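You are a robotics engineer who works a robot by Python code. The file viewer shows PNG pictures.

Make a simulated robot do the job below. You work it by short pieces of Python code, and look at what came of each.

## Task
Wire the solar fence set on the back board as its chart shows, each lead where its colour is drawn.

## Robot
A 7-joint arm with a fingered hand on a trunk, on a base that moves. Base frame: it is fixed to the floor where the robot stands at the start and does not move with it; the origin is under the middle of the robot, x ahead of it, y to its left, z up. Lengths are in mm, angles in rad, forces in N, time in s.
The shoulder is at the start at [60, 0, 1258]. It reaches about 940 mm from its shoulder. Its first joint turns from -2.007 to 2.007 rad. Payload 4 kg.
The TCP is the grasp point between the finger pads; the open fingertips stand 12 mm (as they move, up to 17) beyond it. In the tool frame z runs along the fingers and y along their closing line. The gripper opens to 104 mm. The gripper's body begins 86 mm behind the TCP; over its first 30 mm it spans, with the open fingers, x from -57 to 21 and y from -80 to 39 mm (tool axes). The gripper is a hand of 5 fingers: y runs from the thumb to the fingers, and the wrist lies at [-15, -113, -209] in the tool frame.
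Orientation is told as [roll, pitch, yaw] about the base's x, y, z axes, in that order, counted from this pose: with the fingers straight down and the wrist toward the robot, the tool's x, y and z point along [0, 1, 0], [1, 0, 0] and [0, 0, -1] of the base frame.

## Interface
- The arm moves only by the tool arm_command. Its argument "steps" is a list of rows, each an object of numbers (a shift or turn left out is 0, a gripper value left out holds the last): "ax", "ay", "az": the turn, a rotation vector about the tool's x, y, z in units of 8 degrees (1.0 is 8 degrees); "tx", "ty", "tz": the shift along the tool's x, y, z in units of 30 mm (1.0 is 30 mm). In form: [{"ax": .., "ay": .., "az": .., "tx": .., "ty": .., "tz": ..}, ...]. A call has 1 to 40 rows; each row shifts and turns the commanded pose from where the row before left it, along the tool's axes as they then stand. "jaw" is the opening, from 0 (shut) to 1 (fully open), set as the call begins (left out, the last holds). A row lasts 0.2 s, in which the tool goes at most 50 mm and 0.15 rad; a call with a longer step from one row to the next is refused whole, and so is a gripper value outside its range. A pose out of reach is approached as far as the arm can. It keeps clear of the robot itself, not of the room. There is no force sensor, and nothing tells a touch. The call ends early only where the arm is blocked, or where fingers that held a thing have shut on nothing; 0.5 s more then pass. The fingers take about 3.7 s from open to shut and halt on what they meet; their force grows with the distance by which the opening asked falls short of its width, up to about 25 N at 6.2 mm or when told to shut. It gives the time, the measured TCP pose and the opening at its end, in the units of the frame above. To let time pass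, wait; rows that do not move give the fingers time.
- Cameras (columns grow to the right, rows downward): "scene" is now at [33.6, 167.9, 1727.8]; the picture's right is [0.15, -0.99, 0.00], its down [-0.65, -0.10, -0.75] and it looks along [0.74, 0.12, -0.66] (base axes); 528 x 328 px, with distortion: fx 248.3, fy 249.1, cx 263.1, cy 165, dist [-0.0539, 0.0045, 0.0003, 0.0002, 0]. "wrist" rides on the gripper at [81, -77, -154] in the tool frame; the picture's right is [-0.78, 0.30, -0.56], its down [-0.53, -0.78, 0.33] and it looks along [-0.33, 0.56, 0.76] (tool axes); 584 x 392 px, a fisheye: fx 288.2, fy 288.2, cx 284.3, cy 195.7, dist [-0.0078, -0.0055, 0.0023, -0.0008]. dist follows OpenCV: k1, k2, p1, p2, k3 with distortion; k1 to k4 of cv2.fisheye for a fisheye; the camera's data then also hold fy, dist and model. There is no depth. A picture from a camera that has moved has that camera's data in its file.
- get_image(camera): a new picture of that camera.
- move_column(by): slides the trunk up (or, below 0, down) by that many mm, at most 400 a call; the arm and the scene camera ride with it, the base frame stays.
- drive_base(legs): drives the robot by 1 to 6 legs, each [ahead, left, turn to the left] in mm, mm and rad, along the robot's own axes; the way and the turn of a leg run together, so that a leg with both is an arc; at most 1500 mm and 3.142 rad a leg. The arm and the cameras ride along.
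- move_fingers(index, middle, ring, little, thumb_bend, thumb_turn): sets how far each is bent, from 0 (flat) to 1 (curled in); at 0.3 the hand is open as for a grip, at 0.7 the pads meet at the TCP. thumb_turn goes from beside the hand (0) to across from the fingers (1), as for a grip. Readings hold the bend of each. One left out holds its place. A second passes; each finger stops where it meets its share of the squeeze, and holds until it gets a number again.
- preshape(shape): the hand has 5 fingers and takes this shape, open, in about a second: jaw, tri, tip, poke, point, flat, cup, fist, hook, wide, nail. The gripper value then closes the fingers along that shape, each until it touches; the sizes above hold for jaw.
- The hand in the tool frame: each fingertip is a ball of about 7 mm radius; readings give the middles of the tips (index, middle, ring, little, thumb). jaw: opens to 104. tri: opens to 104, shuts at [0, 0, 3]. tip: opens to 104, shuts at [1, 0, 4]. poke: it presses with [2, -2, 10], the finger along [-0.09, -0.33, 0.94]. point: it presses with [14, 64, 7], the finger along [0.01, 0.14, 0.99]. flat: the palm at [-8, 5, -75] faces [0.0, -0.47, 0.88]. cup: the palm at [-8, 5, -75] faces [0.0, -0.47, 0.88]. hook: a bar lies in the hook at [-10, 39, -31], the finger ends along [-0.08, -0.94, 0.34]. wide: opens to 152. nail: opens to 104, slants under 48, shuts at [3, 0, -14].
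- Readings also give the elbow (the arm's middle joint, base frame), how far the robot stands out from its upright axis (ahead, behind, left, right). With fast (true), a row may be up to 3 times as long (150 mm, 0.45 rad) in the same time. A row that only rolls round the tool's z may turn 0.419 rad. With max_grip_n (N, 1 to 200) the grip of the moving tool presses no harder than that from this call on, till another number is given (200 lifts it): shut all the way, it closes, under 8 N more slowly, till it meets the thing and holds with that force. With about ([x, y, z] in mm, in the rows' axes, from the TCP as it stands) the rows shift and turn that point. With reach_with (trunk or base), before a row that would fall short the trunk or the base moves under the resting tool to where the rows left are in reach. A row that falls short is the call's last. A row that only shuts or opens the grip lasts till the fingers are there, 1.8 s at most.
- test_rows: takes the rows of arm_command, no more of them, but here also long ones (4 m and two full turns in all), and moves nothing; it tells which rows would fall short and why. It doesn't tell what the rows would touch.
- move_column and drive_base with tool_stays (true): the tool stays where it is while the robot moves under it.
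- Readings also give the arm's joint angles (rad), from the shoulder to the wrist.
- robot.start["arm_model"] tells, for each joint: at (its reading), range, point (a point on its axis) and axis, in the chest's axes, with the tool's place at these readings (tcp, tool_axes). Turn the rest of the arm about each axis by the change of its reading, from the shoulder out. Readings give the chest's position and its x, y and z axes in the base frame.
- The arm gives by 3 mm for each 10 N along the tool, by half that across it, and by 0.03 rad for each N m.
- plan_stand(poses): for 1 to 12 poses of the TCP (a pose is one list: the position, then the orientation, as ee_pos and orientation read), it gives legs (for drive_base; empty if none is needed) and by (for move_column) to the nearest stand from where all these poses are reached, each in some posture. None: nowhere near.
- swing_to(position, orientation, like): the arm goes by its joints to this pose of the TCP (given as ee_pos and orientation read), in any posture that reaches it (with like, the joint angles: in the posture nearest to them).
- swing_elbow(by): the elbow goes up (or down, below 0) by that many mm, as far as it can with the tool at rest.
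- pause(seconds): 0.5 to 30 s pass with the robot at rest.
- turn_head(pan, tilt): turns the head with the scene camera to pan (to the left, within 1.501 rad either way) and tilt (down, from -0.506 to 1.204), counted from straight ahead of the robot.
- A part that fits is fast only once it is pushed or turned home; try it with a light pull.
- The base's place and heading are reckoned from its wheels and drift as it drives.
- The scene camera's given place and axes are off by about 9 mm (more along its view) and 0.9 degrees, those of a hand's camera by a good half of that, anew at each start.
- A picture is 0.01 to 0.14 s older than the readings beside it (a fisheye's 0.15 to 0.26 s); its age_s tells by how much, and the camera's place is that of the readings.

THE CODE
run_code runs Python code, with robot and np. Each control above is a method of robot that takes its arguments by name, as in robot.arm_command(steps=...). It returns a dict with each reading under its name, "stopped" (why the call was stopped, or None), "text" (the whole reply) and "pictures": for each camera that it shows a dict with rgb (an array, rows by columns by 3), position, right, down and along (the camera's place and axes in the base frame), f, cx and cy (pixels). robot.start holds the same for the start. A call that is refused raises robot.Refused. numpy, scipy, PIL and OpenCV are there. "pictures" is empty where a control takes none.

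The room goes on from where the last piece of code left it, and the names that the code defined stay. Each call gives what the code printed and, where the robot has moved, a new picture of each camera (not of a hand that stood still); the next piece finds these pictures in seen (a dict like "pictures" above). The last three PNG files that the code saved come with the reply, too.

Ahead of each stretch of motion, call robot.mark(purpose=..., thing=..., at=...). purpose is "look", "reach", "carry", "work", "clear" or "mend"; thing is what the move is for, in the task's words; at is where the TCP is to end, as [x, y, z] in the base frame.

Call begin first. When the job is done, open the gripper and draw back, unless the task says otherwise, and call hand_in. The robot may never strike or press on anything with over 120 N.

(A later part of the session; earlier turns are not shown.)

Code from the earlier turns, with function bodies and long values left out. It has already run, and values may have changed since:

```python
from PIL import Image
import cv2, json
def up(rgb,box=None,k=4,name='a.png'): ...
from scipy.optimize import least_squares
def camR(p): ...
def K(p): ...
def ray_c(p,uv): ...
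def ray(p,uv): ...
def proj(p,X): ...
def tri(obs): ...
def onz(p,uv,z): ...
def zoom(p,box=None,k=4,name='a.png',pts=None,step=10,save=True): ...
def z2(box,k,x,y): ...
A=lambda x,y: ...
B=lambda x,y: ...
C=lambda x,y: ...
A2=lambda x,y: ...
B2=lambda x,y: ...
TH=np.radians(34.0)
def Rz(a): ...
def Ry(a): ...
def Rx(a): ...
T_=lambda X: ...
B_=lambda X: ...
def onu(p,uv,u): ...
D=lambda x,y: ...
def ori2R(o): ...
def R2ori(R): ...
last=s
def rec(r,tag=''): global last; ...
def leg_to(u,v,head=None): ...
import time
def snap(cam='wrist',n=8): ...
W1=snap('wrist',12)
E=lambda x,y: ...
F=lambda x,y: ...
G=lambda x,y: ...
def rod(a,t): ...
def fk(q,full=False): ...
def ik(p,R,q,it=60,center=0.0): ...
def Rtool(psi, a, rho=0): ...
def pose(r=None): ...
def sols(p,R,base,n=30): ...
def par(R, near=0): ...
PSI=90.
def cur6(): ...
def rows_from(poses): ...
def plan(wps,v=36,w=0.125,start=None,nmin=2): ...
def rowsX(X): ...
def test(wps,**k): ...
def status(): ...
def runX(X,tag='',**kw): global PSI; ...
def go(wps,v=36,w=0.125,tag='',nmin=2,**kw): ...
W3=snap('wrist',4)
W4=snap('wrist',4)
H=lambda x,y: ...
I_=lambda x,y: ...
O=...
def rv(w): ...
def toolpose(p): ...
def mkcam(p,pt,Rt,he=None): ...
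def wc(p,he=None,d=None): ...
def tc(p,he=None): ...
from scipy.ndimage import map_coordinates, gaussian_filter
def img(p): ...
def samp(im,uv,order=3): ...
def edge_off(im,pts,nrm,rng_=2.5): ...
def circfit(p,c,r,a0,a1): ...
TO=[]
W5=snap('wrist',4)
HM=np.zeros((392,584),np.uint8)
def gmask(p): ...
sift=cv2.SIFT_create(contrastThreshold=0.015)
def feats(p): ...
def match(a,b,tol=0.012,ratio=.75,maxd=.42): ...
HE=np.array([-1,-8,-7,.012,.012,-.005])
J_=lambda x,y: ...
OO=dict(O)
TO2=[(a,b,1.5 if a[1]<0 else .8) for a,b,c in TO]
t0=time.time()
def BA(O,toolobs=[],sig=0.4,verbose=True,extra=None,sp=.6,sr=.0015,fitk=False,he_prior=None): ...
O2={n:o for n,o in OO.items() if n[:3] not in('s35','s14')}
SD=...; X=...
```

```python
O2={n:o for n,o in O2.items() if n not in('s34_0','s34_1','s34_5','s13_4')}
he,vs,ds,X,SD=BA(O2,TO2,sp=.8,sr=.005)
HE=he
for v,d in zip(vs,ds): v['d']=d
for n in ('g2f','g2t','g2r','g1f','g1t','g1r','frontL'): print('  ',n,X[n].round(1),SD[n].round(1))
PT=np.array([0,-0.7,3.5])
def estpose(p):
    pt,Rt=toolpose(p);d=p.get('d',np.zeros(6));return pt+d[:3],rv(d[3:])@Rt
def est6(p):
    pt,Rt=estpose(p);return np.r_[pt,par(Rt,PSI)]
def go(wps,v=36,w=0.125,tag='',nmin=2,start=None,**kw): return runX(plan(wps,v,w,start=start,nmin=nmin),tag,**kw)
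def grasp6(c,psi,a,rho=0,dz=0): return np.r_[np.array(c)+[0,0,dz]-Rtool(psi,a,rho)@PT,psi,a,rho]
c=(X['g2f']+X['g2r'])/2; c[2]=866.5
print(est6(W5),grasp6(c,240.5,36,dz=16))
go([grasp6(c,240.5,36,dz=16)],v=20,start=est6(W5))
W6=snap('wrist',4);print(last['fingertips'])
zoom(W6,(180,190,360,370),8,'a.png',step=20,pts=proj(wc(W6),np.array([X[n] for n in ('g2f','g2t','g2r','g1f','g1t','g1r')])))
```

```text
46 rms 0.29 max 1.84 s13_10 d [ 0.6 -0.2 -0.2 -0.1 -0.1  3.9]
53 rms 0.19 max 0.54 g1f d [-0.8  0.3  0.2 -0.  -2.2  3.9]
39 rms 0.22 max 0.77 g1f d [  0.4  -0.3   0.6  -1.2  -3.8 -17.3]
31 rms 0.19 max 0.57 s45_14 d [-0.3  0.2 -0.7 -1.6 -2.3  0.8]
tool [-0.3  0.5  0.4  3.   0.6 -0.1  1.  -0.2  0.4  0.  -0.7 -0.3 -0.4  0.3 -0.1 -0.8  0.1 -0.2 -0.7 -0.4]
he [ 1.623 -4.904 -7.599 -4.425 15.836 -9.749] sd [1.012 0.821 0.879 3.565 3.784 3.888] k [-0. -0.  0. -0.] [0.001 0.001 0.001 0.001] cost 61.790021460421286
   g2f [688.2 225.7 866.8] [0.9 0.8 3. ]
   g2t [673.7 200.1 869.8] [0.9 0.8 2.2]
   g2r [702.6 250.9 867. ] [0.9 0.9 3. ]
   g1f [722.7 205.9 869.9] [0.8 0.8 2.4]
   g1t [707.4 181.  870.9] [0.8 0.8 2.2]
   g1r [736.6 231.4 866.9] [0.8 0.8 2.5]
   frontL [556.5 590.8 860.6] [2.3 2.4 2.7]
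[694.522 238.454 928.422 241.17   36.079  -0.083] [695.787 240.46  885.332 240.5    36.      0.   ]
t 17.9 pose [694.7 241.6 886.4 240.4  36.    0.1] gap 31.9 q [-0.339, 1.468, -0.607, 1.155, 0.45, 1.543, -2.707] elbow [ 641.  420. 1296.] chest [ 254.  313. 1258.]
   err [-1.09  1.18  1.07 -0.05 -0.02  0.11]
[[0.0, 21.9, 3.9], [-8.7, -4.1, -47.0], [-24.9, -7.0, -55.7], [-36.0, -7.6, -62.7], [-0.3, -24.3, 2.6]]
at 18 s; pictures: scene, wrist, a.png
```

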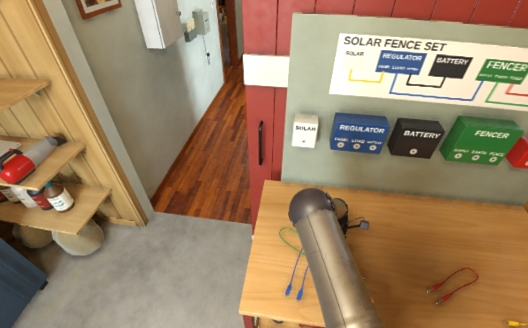

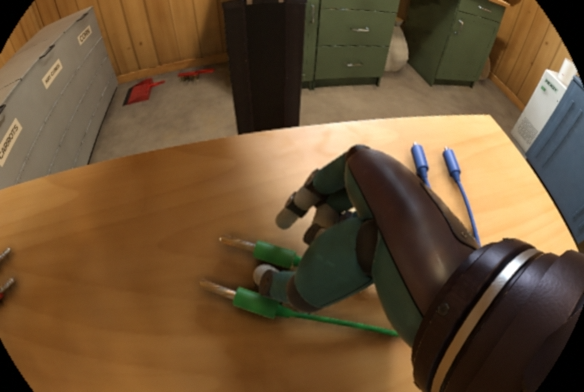

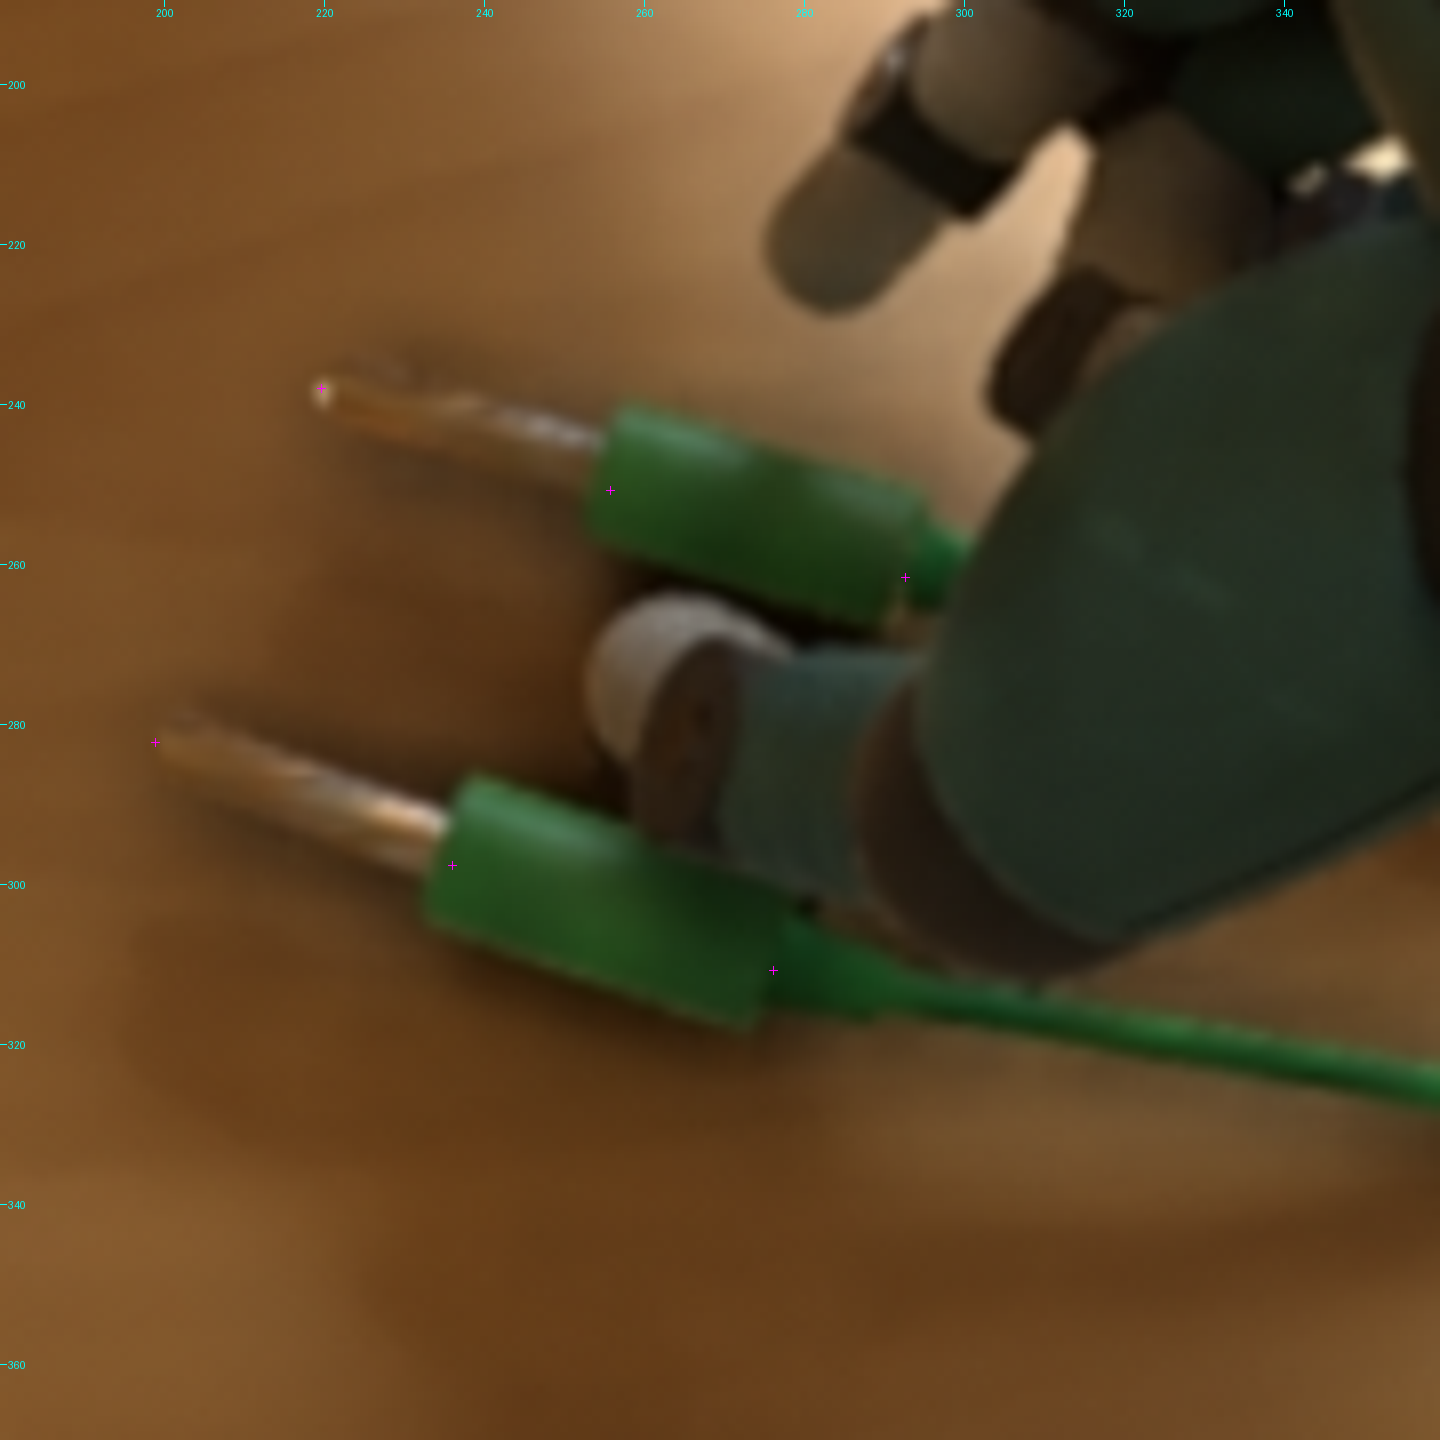

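```python
L_=lambda x,y:z2((180,190),8,x,y)
O2['g2f'].append((W6,L_(603,463)));O2['g2r'].append((W6,L_(903,560)));O2['g1f'].append((W6,L_(445,842)));O2['g1r'].append((W6,L_(772,958)))
def blob(p,uv,col,rad=18):
    im=img(p);u0,v0=int(uv[0]-rad),int(uv[1]-rad);c=im[v0:v0+2*rad+1,u0:u0+2*rad+1]
    c=cv2.resize(c,None,fx=6,fy=6,interpolation=cv2.INTER_CUBIC)
    m=(c[...,2]>c[...,0]) if col=='b' else None
    dt=cv2.distanceTransform(m.astype(np.uint8),cv2.DIST_L2,5);yy,xx=np.nonzero(dt>dt.max()*.72)
    return np.array([u0+(xx.mean()+.5)/6-.5,v0+(yy.mean()+.5)/6-.5])
for na,a,nb,b in(('5',W5,'6',W6),('4',W4,'6',W6)):
    m=match(a,b,tol=.008);print(na,nb,len(m))
    for i,(ua,ub) in enumerate(m[::max(1,len(m)//25)]): O2[f's{na}{nb}_{i}']=[(a,ua),(b,ub)]
O2['b1'].append((W6,np.array([451.,162])));O2['b2'].append((W6,np.array([419.,157.5])))
ex=lambda X:np.array([(X[a][2]-X['g2f'][2])/.5 for a in('g2r','g1f','g1r')]+[(X[a][2]-X['g2f'][2])/1.5 for a in('b1','b2')])
he,vs,ds,X,SD=BA(O2,TO2,sp=.8,sr=.005,extra=ex)
HE=he
for v,d in zip(vs,ds): v['d']=d
for n in ('g2f','g2t','g2r','g1f','g1t','g1r','frontL','b1','b2'): print('  ',n,X[n].round(1),SD[n].round(1))
print(est6(W6))
zoom(W6,(400,135,480,195),10,'a.png',step=10,pts=proj(wc(W6),np.array([X[n] for n in ('b1','b2')])))
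```

```text
5 6 155
4 6 26
46 rms 0.3 max 1.94 s13_10 d [ 0.6 -0.2 -0.3 -0.5  0.6  3.3]
53 rms 0.2 max 0.7 g1f d [-0.7  0.2  0.3 -0.1 -1.6  3.3]
65 rms 0.22 max 0.73 s46_25 d [  0.3  -0.3   1.1   0.1  -2.1 -17.6]
58 rms 0.23 max 0.99 s56_3 d [ 0.5  0.1 -0.9 -0.2 -1.   2.2]
57 rms 0.22 max 1.02 s56_3 d [-0.7  0.2 -0.1 -0.2 -1.5 -0.2]
tool [-0.3  0.5  0.3  2.9  0.6 -0.1  0.9 -0.3  0.5  0.  -0.7 -0.3 -0.4  0.3 -0.1 -0.8  0.1 -0.2 -0.9 -0.5]
he [  1.471  -5.065  -7.574  -3.529  15.587 -10.372] sd [0.986 0.731 0.804 3.289 3.634 3.739] k [-0. -0.  0. -0.] [0.001 0.001 0.001 0.001] cost 100.01646793110467
   g2f [687.7 225.6 869.4] [0.7 0.6 1.5]
   g2t [673.5 200.3 871. ] [0.8 0.6 1.8]
   g2r [702.5 250.8 869.2] [0.7 0.6 1.6]
   g1f [722.  205.9 870. ] [0.7 0.6 1.6]
   g1t [707.1 181.2 872.1] [0.7 0.7 1.8]
   g1r [736.5 231.5 869.1] [0.6 0.6 1.6]
   frontL [556.6 589.5 862.8] [2.2 2.1 2.3]
   b1 [638.5 439.9 868.8] [1.4 1.2 1.7]
   b2 [627.  401.8 869. ] [1.2 1.1 1.6]
[695.972 241.075 884.592 240.577  35.879   0.144]
at 18 s; pictures: a.png
```

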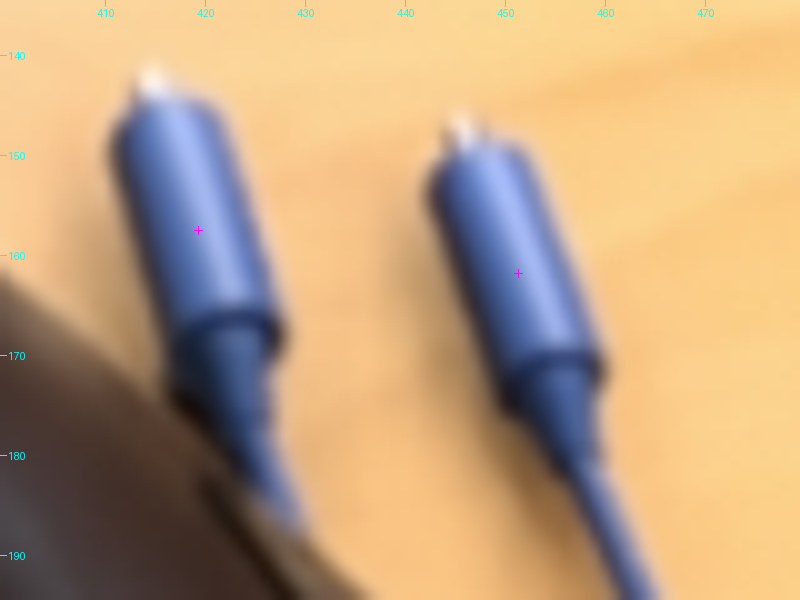

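```python
c=(X['g2f']+X['g2r'])/2; c[2]=868.8
go([grasp6(c,240,36)],v=8,start=est6(W6),jaw=0.22,nmin=4)
W7=snap('wrist',4);print(last['fingertips'])
zoom(W7,(180,180,360,330),8,'a.png',step=20,pts=proj(wc(W7),np.array([X[n] for n in ('g2f','g2t','g2r','g1f','g1t','g1r')])))
```

```text
t 19.2 pose [694.2 242.3 874.  239.9  36.2   0. ] gap 20.7 q [-0.326, 1.494, -0.599, 1.131, 0.456, 1.539, -2.695] elbow [ 641.  418. 1285.] chest [ 254.  313. 1258.]
   err [-1.3   2.    2.37 -0.07  0.15  0.  ]
[[-0.4, 19.2, 3.7], [-8.7, -4.1, -47.0], [-25.3, -7.0, -55.3], [-36.7, -7.4, -60.8], [0.4, -19.7, 2.8]]
at 19 s; pictures: scene, wrist, a.png
```

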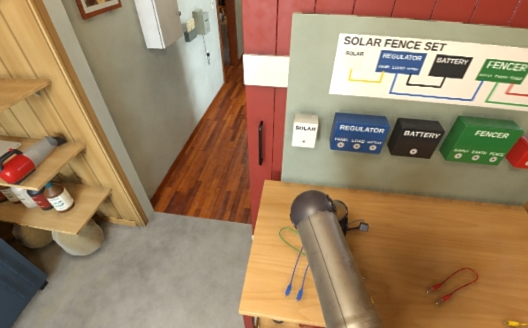

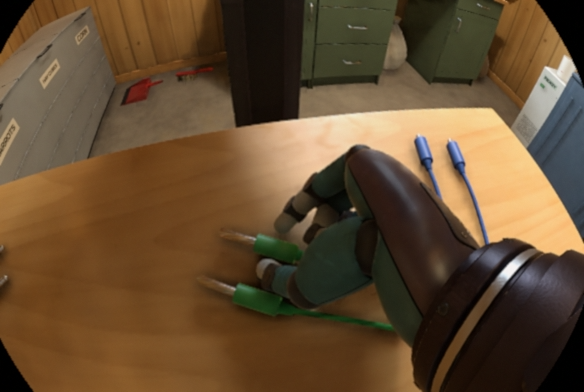

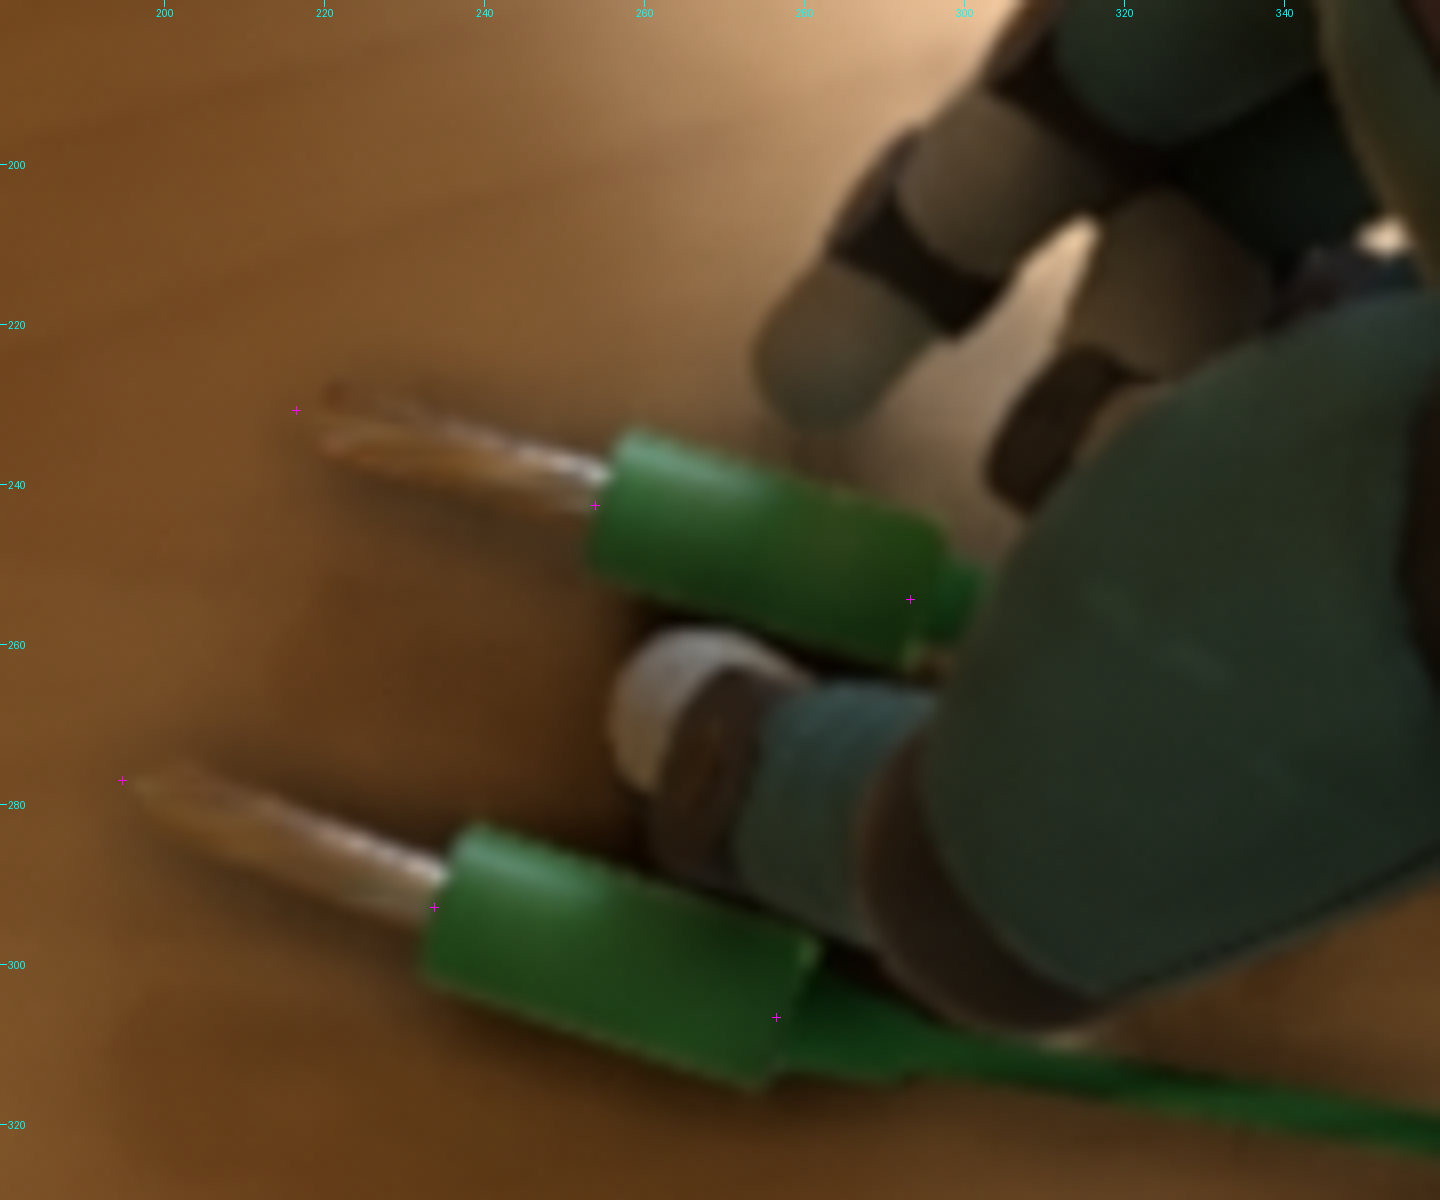

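```python
U6=np.array([1,1,1,1e-3,1e-3,1e-3])
def gray8(p):
    g=np.log(cv2.cvtColor(img(p),cv2.COLOR_RGB2GRAY)+10);g=g-gaussian_filter(g,6);return (128+g*120).clip(0,255).astype(np.uint8)
def track(a,b,uva,guess,win=11):
    p1,st,er=cv2.calcOpticalFlowPyrLK(gray8(a),gray8(b),np.float32(uva),np.float32(guess),winSize=(win,win),maxLevel=1,flags=cv2.OPTFLOW_USE_INITIAL_FLOW,criteria=(3,50,.003))
    return p1.astype(float),st[:,0]>0,er[:,0]
def localize(p,Xs,uv,sig=.3,sp=.8,sr=.005):
    o=least_squares(lambda d:np.r_[d*U6/[sp,sp,sp,sr,sr,sr],((proj(wc(p,d=d*U6),Xs)-uv)/sig).ravel()],np.zeros(6),loss='soft_l1',f_scale=2)
    print('loc d',o.x.round(2),'sd',np.sqrt(np.diag(np.linalg.inv(o.jac.T@o.jac))).round(2),'n',len(uv),'med',np.median(np.abs(o.fun[6:]))*sig)
    p['d']=o.x*U6
nm=[n for n in O2 if any(p is W6 for p,_ in O2[n])]
uva=np.array([[uv for p,uv in O2[n] if p is W6][0] for n in nm]);c6=wc(W6)
Xs=c6['position']+ray(c6,uva)*np.linalg.norm(np.array([X[n] for n in nm])-c6['position'],axis=1)[:,None]
p1,st,er=track(W6,W7,uva,proj(wc(W7),Xs))
localize(W7,Xs[st],p1[st]);print(est6(W7),est6(W7)-est6(W6),grasp6(c,240,36)-est6(W6))
print(toolpose(W7)[0])
```

```text
loc d [ 0.33 -1.61 -0.3   0.09 -1.76  2.69] sd [0.14 0.19 0.23 0.29 0.29 0.21] n 57 med 0.20089524543965356
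[695.433 239.451 873.914 240.095  35.927   0.153] [ -0.539  -1.625 -10.678  -0.481   0.048   0.008] [ -0.478  -0.737 -12.961  -0.577   0.121  -0.144]
[695.103 241.061 874.21 ]
at 19 s; pictures: none, as the robot has not moved
```

```python
def rel(dp=(0,0,0),dw=(0,0,0),n=2,about=None,R=None,hold=0,tag='',**kw):
    # shift dp (table frame, mm) and turn dw (table frame rotvec, deg) about a tool point
    if R is None: R=pose()[1]
    ab=np.zeros(3) if about is None else np.array(about)
    ps=[]
    for s_ in np.linspace(0,1,n+1):
        Rn=rv(np.radians(dw)*s_)@R; ps.append((R@ab+np.array(dp)*s_-Rn@ab,Rn))
    r=rec(robot.arm_command(steps=rows_from(ps)+[{'tx':0.0}]*hold,**kw),tag);status();return r
rel([0,0,.8],n=2,hold=4,jaw=0.0)
W8=snap('wrist',4);print(last['fingertips'],last['bend'])
zoom(W8,(180,180,360,330),8,'a.png',step=20,pts=proj(tc(W8),np.array(last['fingertips'])))
```

```text
t 21.2 pose [695.8 239.8 875.  239.9  36.2   0. ] gap 4.0 q [-0.326, 1.492, -0.599, 1.131, 0.454, 1.539, -2.695] elbow [ 641.  418. 1285.] chest [ 254.  313. 1258.]
[[1.5, 7.6, 4.5], [-8.2, -1.8, -58.3], [-25.5, -5.4, -64.6], [-35.9, -6.3, -69.7], [-0.7, -12.1, 2.4]] [0.69, 1.0, 1.0, 1.0, 0.66, 1.0]
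at 21 s; pictures: scene, wrist, a.png
```

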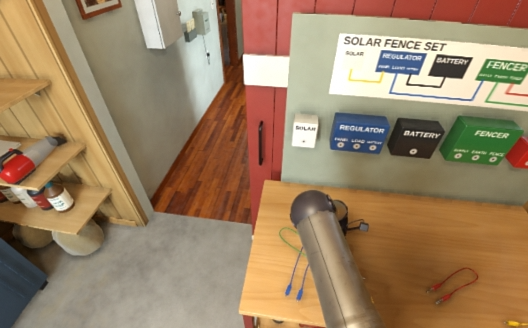

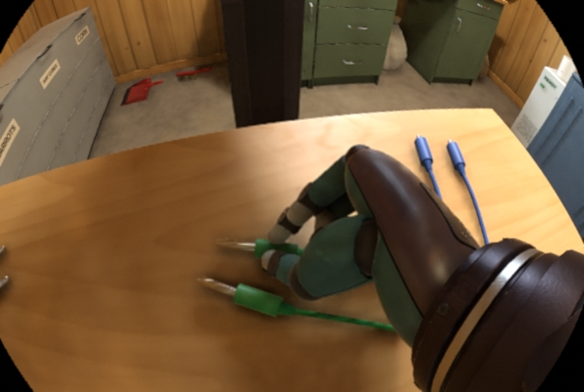

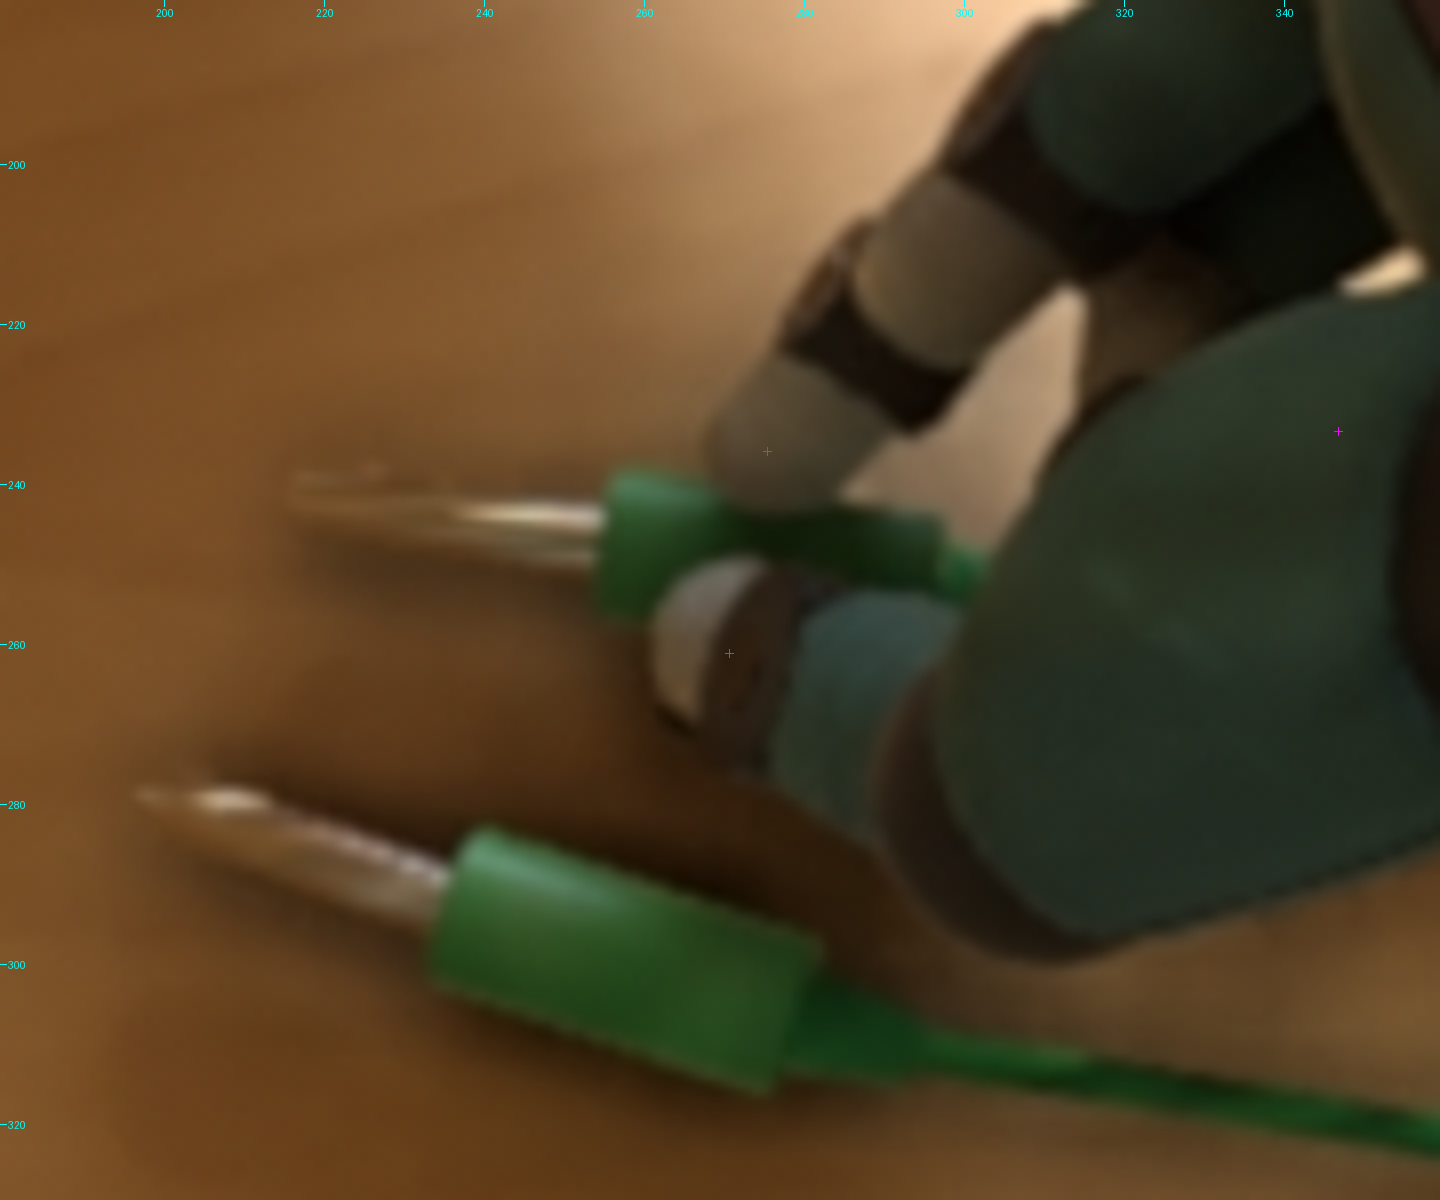

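```python
robot.mark(purpose='mend',thing='green lead',at=B_([695,240,869]).round().tolist())
def reloc(a,b,Xs,win=11):
    ua=proj(wc(a),Xs);g=proj(wc(b),Xs);m=gmask(a)
    ok=np.array([8<u[0]<575 and 8<u[1]<383 and 8<w[0]<575 and 8<w[1]<383 and m[int(u[1]),int(u[0])] and m[int(w[1]),int(w[0])] for u,w in zip(ua,g)])
    p1,st,er=track(a,b,ua[ok],g[ok],win);localize(b,Xs[ok][st],p1[st]);print('est',est6(b).round(2),'moved',(est6(b)-est6(a)).round(2))
reloc(W7,W8,Xs)
rel([0,0,0],n=1,hold=2,jaw=0.22)
W9=snap('wrist',3);reloc(W7,W9,Xs);print(last['fingertips'])
rel([0,0,-4.8],n=2)
W10=snap('wrist',3);reloc(W7,W10,Xs);print(last['fingertips'])
zoom(W9,(200,190,340,320),7,'a.png',step=20,pts=proj(tc(W8),np.array(W9['read']['fingertips'])))
zoom(W10,(200,190,340,320),7,'b.png',step=20,pts=proj(tc(W8),np.array(last['fingertips'])))
```

```text
loc d [-1.14  0.16 -0.66  0.92 -1.69  3.29] sd [0.16 0.16 0.2  0.29 0.28 0.2 ] n 50 med 0.10952536423575056
est [694.66 239.74 874.39 240.11  35.96   0.16] moved [-0.78  0.29  0.47  0.01  0.03  0.01]
t 22.7 pose [694.7 240.4 872.2 239.9  36.2   0. ] gap 22.4 q [-0.326, 1.494, -0.599, 1.131, 0.456, 1.539, -2.695] elbow [ 641.  418. 1285.] chest [ 254.  313. 1258.]
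loc d [-0.41 -0.06  0.04  1.12 -2.19  3.45] sd [0.17 0.18 0.21 0.29 0.27 0.2 ] n 50 med 0.06823090992536862
est [694.69 240.2  873.26 240.11  35.92   0.15] moved [-0.74  0.75 -0.66  0.01 -0.   -0.  ]
[[-0.6, 19.4, 3.5], [-8.7, -4.7, -48.9], [-24.7, -7.7, -57.2], [-36.4, -7.5, -61.9], [-0.1, -18.3, 2.7]]
t 23.6 pose [695.  241.  872.  240.   36.3   0.1] gap 22.8 q [-0.325, 1.499, -0.597, 1.124, 0.454, 1.538, -2.69] elbow [ 640.  416. 1282.] chest [ 254.  313. 1258.]
loc d [-0.64 -0.55 -0.54  0.77 -3.27  2.38] sd [0.17 0.17 0.21 0.3  0.29 0.21] n 50 med 0.14427944393121095
est [694.74 239.92 871.83 240.12  35.99   0.23] moved [-0.69  0.47 -2.09  0.02  0.06  0.08]
[[0.6, 17.6, 3.5], [-7.9, -2.8, -47.0], [-24.6, -8.3, -55.9], [-36.4, -7.5, -61.9], [1.1, -18.5, 3.1]]
at 24 s; pictures: scene, wrist, a.png, b.png
```

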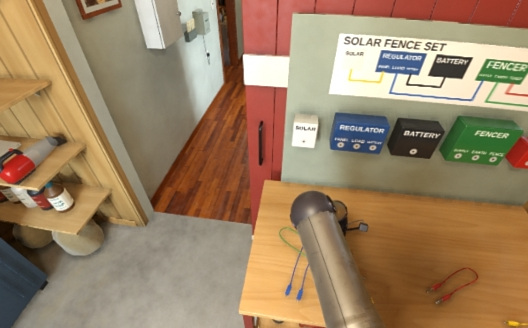

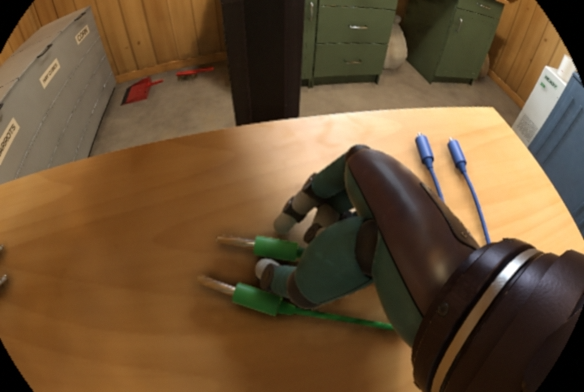

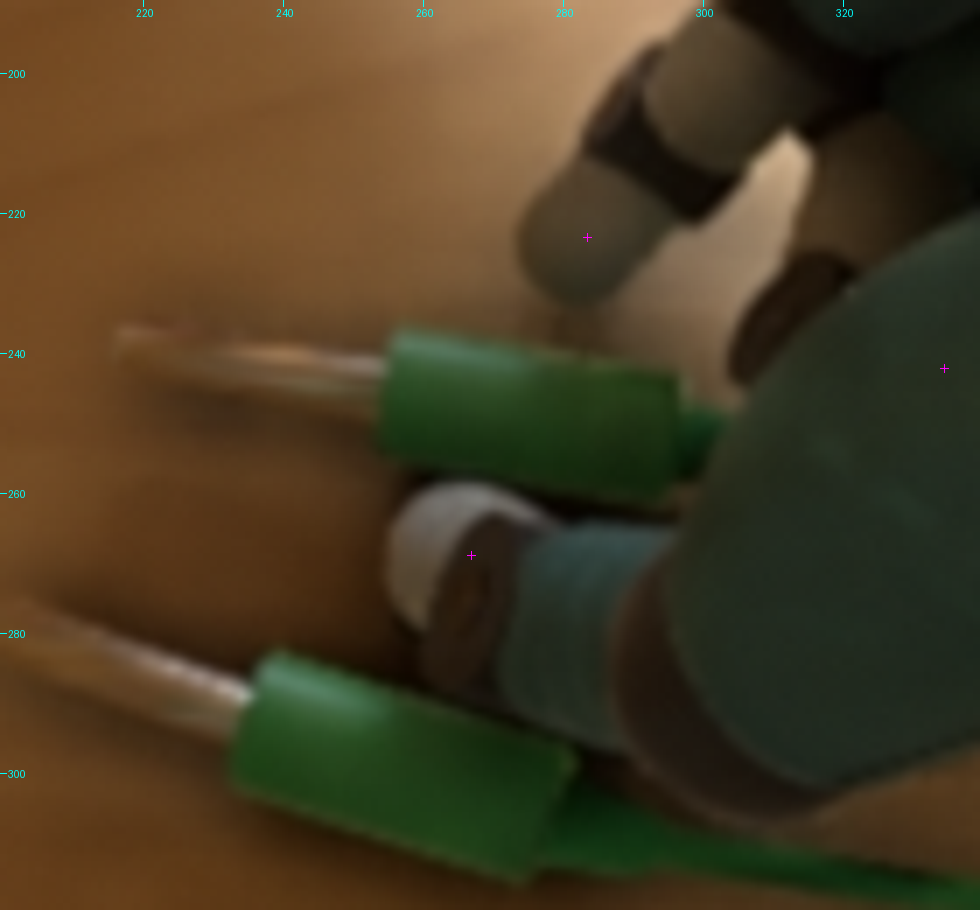

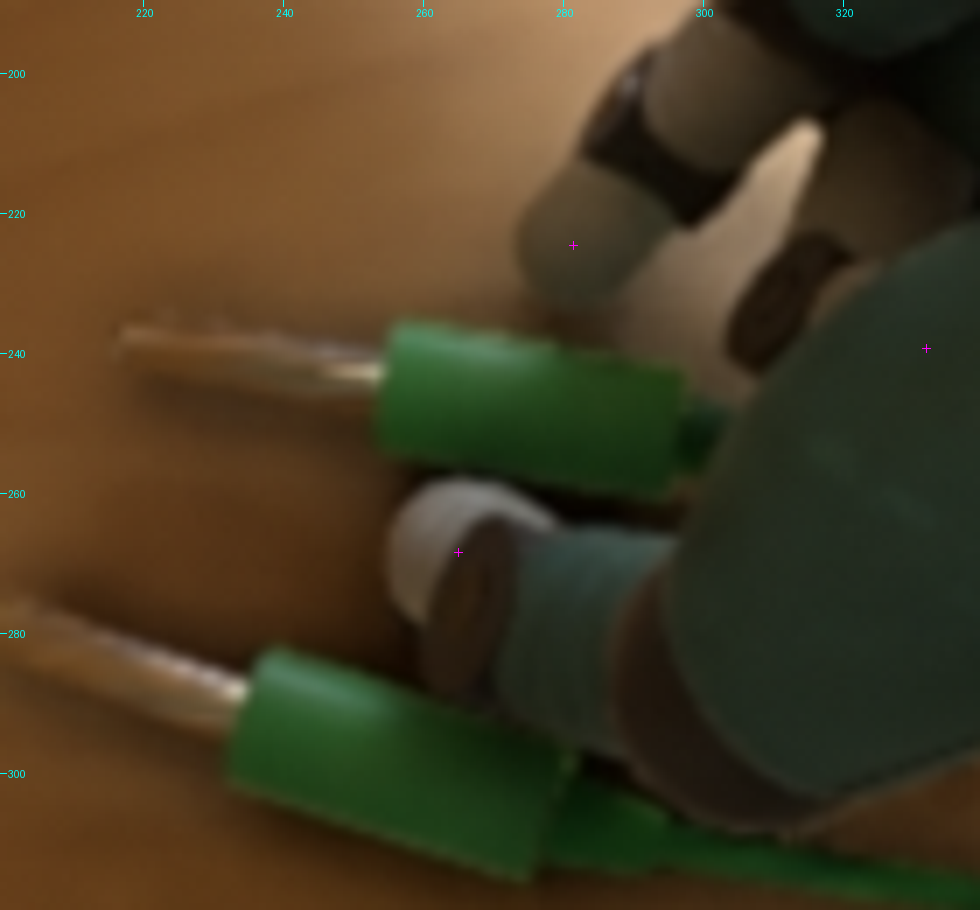

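```python
rec(robot.pause(seconds=1.0));status()
W11=snap('wrist',3);reloc(W7,W11,Xs);print(last['fingertips'],last['bend'])
def fkT(r_,ch=None):
    pp,RR=fk(r_['joint angles']);c=ch or r_;Cx=np.array(c['chest axes']).T
    return T_(Cx@pp+c['chest position']),Rz(-TH)@Cx@RR
for p in (W1,W3,W4,W5,W6,W7,W8,W9,W10,W11):
    a,b=fkT(p['read'],W7['read']);print(p['read']['t'],a.round(1),par(b,200).round(2),'ee',T_(p['read']['ee_pos']).round(1),'vis',est6(p).round(1),p['read']['chest position'])
S11=snap('scene',2)
zoom(S11,(260,170,400,310),8,'a.png')
```

```text
t 24.6 pose [695.5 240.4 870.  239.9  36.1   0.1] gap 20.4 q [-0.323, 1.501, -0.595, 1.124, 0.456, 1.536, -2.691] elbow [ 644.  418. 1279.] chest [ 254.  313. 1258.]
loc d [-0.76 -0.75 -0.45  0.25 -2.55  4.62] sd [0.16 0.17 0.2  0.31 0.31 0.22] n 50 med 0.1887042969385817
est [695.37 239.45 870.24 240.18  35.97   0.31] moved [-0.06 -0.   -3.67  0.08  0.05  0.16]
[[1.0, 12.0, 3.0], [-9.5, -2.8, -49.3], [-25.2, -8.9, -57.5], [-36.1, -7.9, -64.5], [2.6, -13.0, 1.8]] [0.67, 0.94, 0.97, 0.98, 0.62, 1.0]
2.9 [ 717.   216.8 1519. ] [89.22 -0.16  0.24] ee [ 716.   217.1 1520.3] vis [ 716.6  216.9 1520.    89.4   -0.2    0.2] [33.6, 399.3, 1257.8]
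11.4 [ 733.2  240.1 1129.9] [129.98   5.22  -0.07] ee [ 732.4  239.5 1129.2] vis [ 732.1  239.6 1129.7  130.3    5.1   -0.1] [34.4, 400.5, 1257.1]
14.0 [ 717.5  233.7 1020.6] [189.77  19.75   0.29] ee [ 718.8  233.5 1021.1] vis [ 719.3  232.5 1022.8  188.8   19.6    0.3] [36.4, 401.7, 1258.1]
16.4 [694.1 239.1 930.3] [241.08  36.13  -0.26] ee [694.4 238.8 928.8] vis [694.1 238.4 929.  241.1  36.   -0.2] [35.3, 402.0, 1258.1]
17.9 [694.7 241.4 885.7] [240.41  35.95   0.01] ee [694.7 241.6 886.4] vis [696.  241.1 884.6 240.6  35.9   0.1] [35.4, 401.9, 1258.2]
19.2 [694.3 240.1 874.6] [239.86  36.05   0.01] ee [694.2 242.3 874. ] vis [695.4 239.5 873.9 240.1  35.9   0.2] [35.4, 401.9, 1258.2]
21.2 [695.  239.9 875.5] [239.95  36.05   0.09] ee [695.8 239.8 875. ] vis [694.7 239.7 874.4 240.1  36.    0.2] [35.2, 401.7, 1258.2]
22.7 [694.3 240.1 874.6] [239.86  36.05   0.01] ee [694.7 240.4 872.2] vis [694.7 240.2 873.3 240.1  35.9   0.1] [35.4, 401.9, 1258.2]
23.6 [695.2 240.1 872.8] [239.96  36.18   0.15] ee [695. 241. 872.] vis [694.7 239.9 871.8 240.1  36.    0.2] [35.0, 401.7, 1258.4]
24.6 [694.5 240.2 871.2] [239.84  36.04   0.06] ee [695.5 240.4 870. ] vis [695.4 239.4 870.2 240.2  36.    0.3] [35.3, 401.9, 1258.2]
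at 25 s; pictures: scene, wrist, a.png
```

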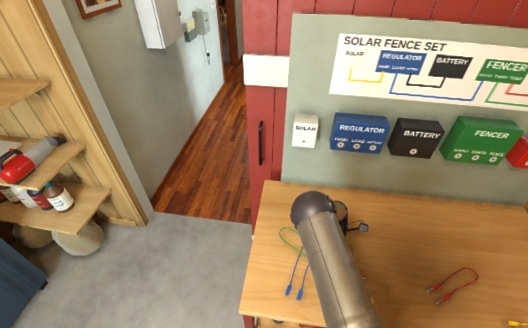

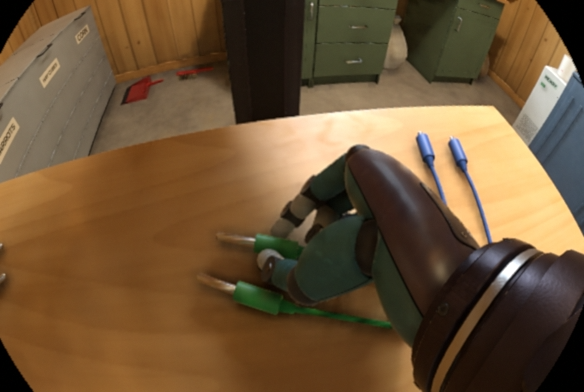

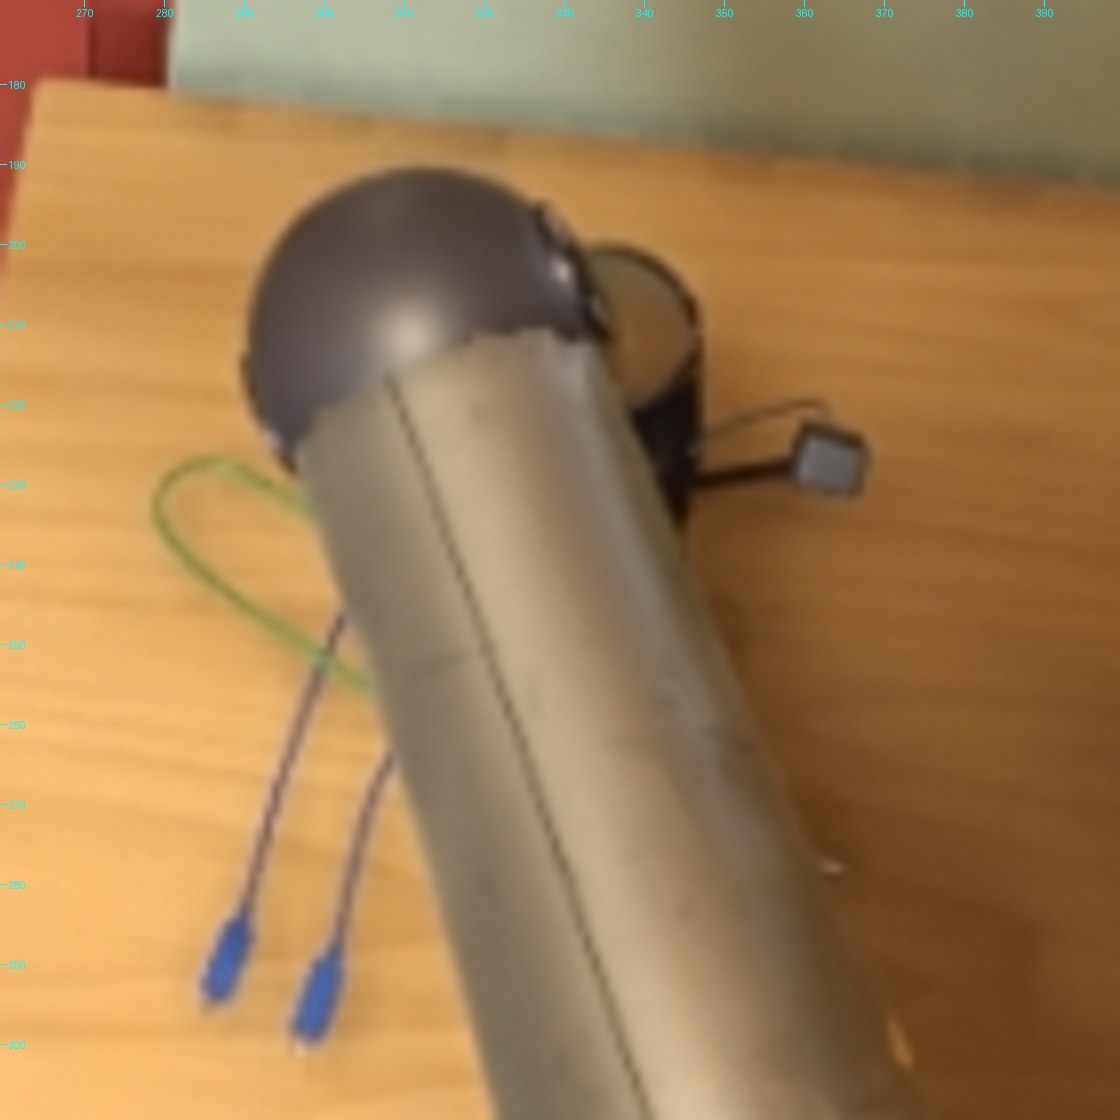

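```python
def zg(p,box,k,pts=None,gam=0.6,step=10):
    return zoom((255*(img(p)/255)**gam).clip(0,255),box,k,pts=pts,save=False,step=step)
def sheet(ims,name='a.png',cols=2):
    w=max(i.width for i in ims);h=max(i.height for i in ims);rows=(len(ims)+cols-1)//cols
    S=Image.new('RGB',(w*cols,h*rows))
    for n,i in enumerate(ims): S.paste(i,(n%cols*w,n//cols*h))
    S.save(name)
sheet([zg(p,(240,205,320,285),9) for p in (W7,W8,W10,W11)])
```

```text
at 25 s; pictures: a.png
```

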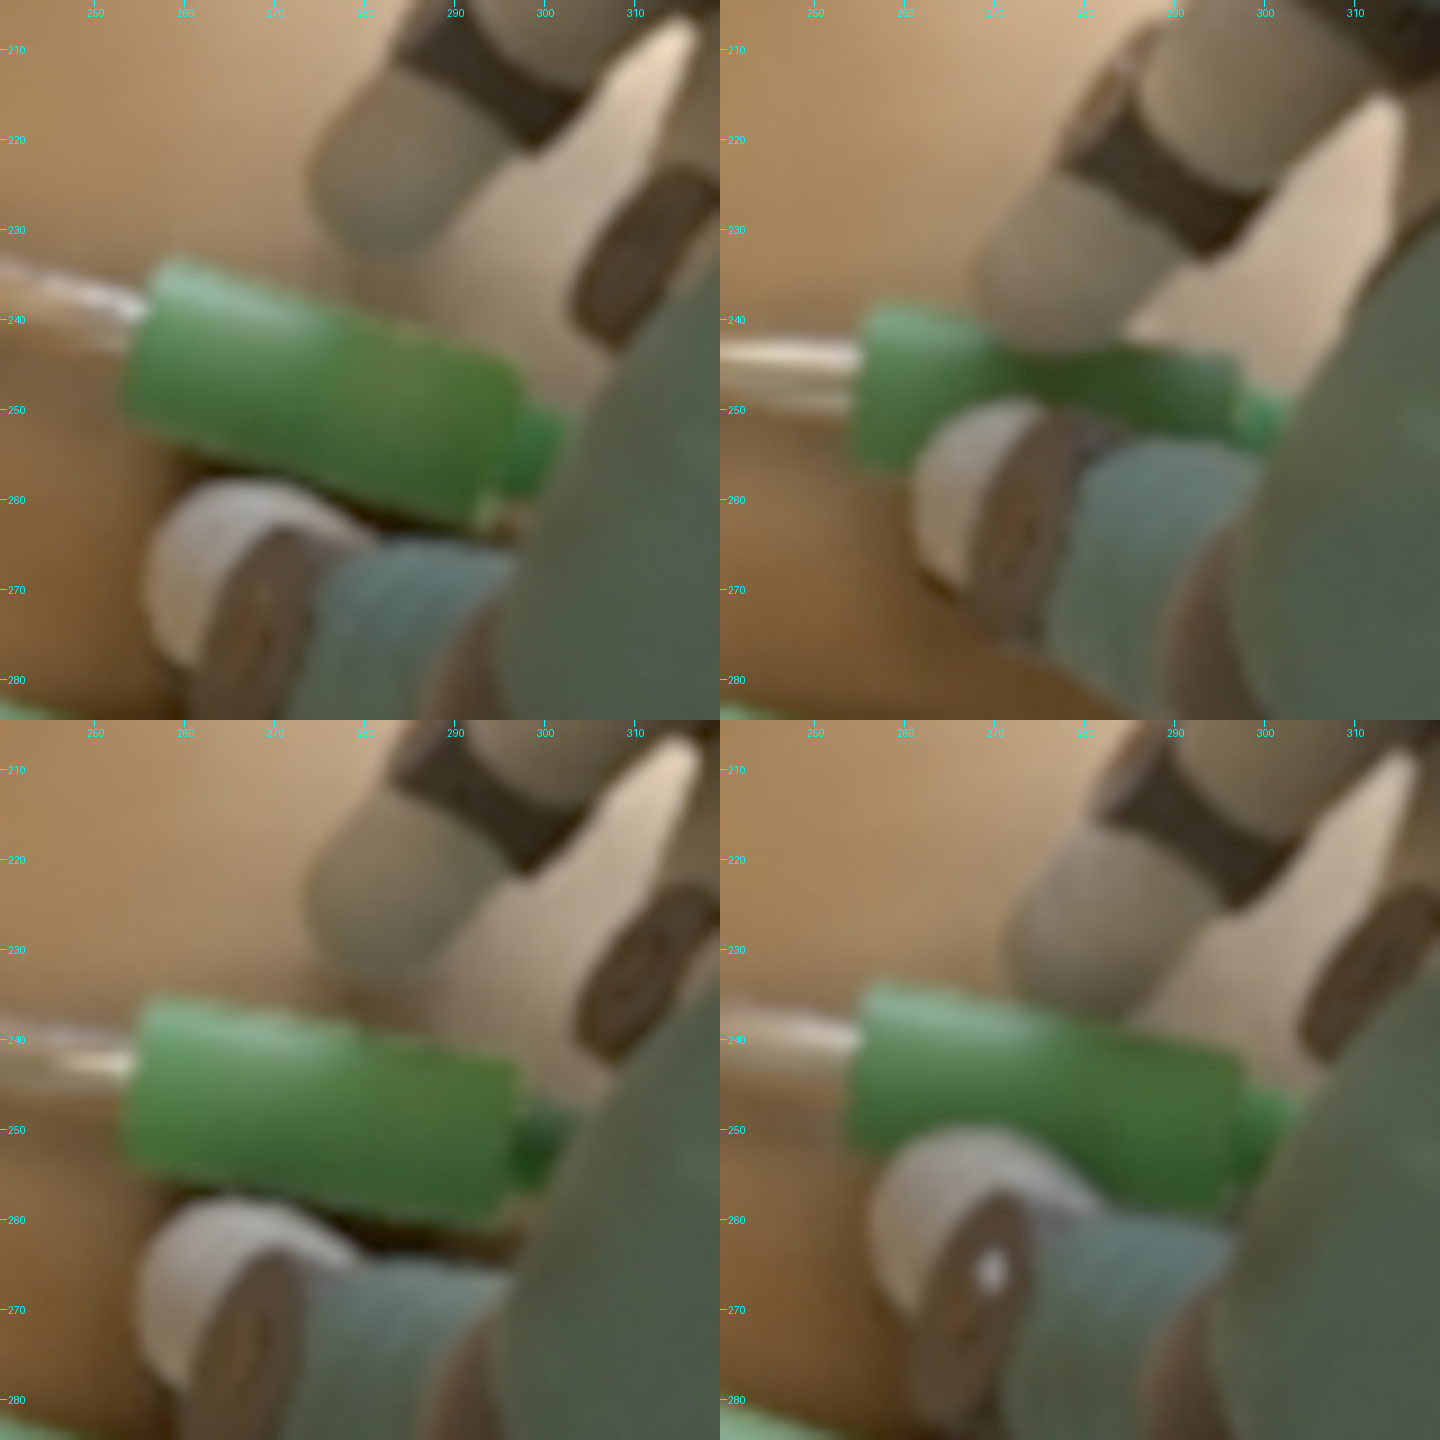

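```python
robot.mark(purpose='reach',thing='green lead',at=B_([695,240,870]).round().tolist())
rel([0,0,0],n=1,hold=2,jaw=0.0,max_grip_n=15)
W12=snap('wrist',3);reloc(W7,W12,Xs);print(last['fingertips'],last['bend'])
sheet([zg(p,(210,205,320,285),7) for p in (W11,W12)])
```

```text
t 26.7 pose [694.9 240.3 871.6 239.8  36.2   0.1] gap 9.8 q [-0.323, 1.499, -0.595, 1.124, 0.454, 1.538, -2.691] elbow [ 646.  418. 1285.] chest [ 254.  313. 1258.]
loc d [-0.22 -0.09 -1.42  0.68 -3.16  3.56] sd [0.21 0.28 0.27 0.31 0.29 0.23] n 50 med 0.16897359864005068
est [694.94 239.75 870.54 240.09  36.     0.26] moved [-0.49  0.3  -3.38 -0.    0.08  0.11]
[[0.3, 10.4, 2.5], [-8.4, -2.8, -57.1], [-24.2, -7.6, -64.3], [-36.7, -7.1, -69.0], [1.0, -12.0, 2.7]] [0.67, 1.0, 1.0, 1.0, 0.66, 1.0]
at 27 s; pictures: scene, wrist, a.png
```

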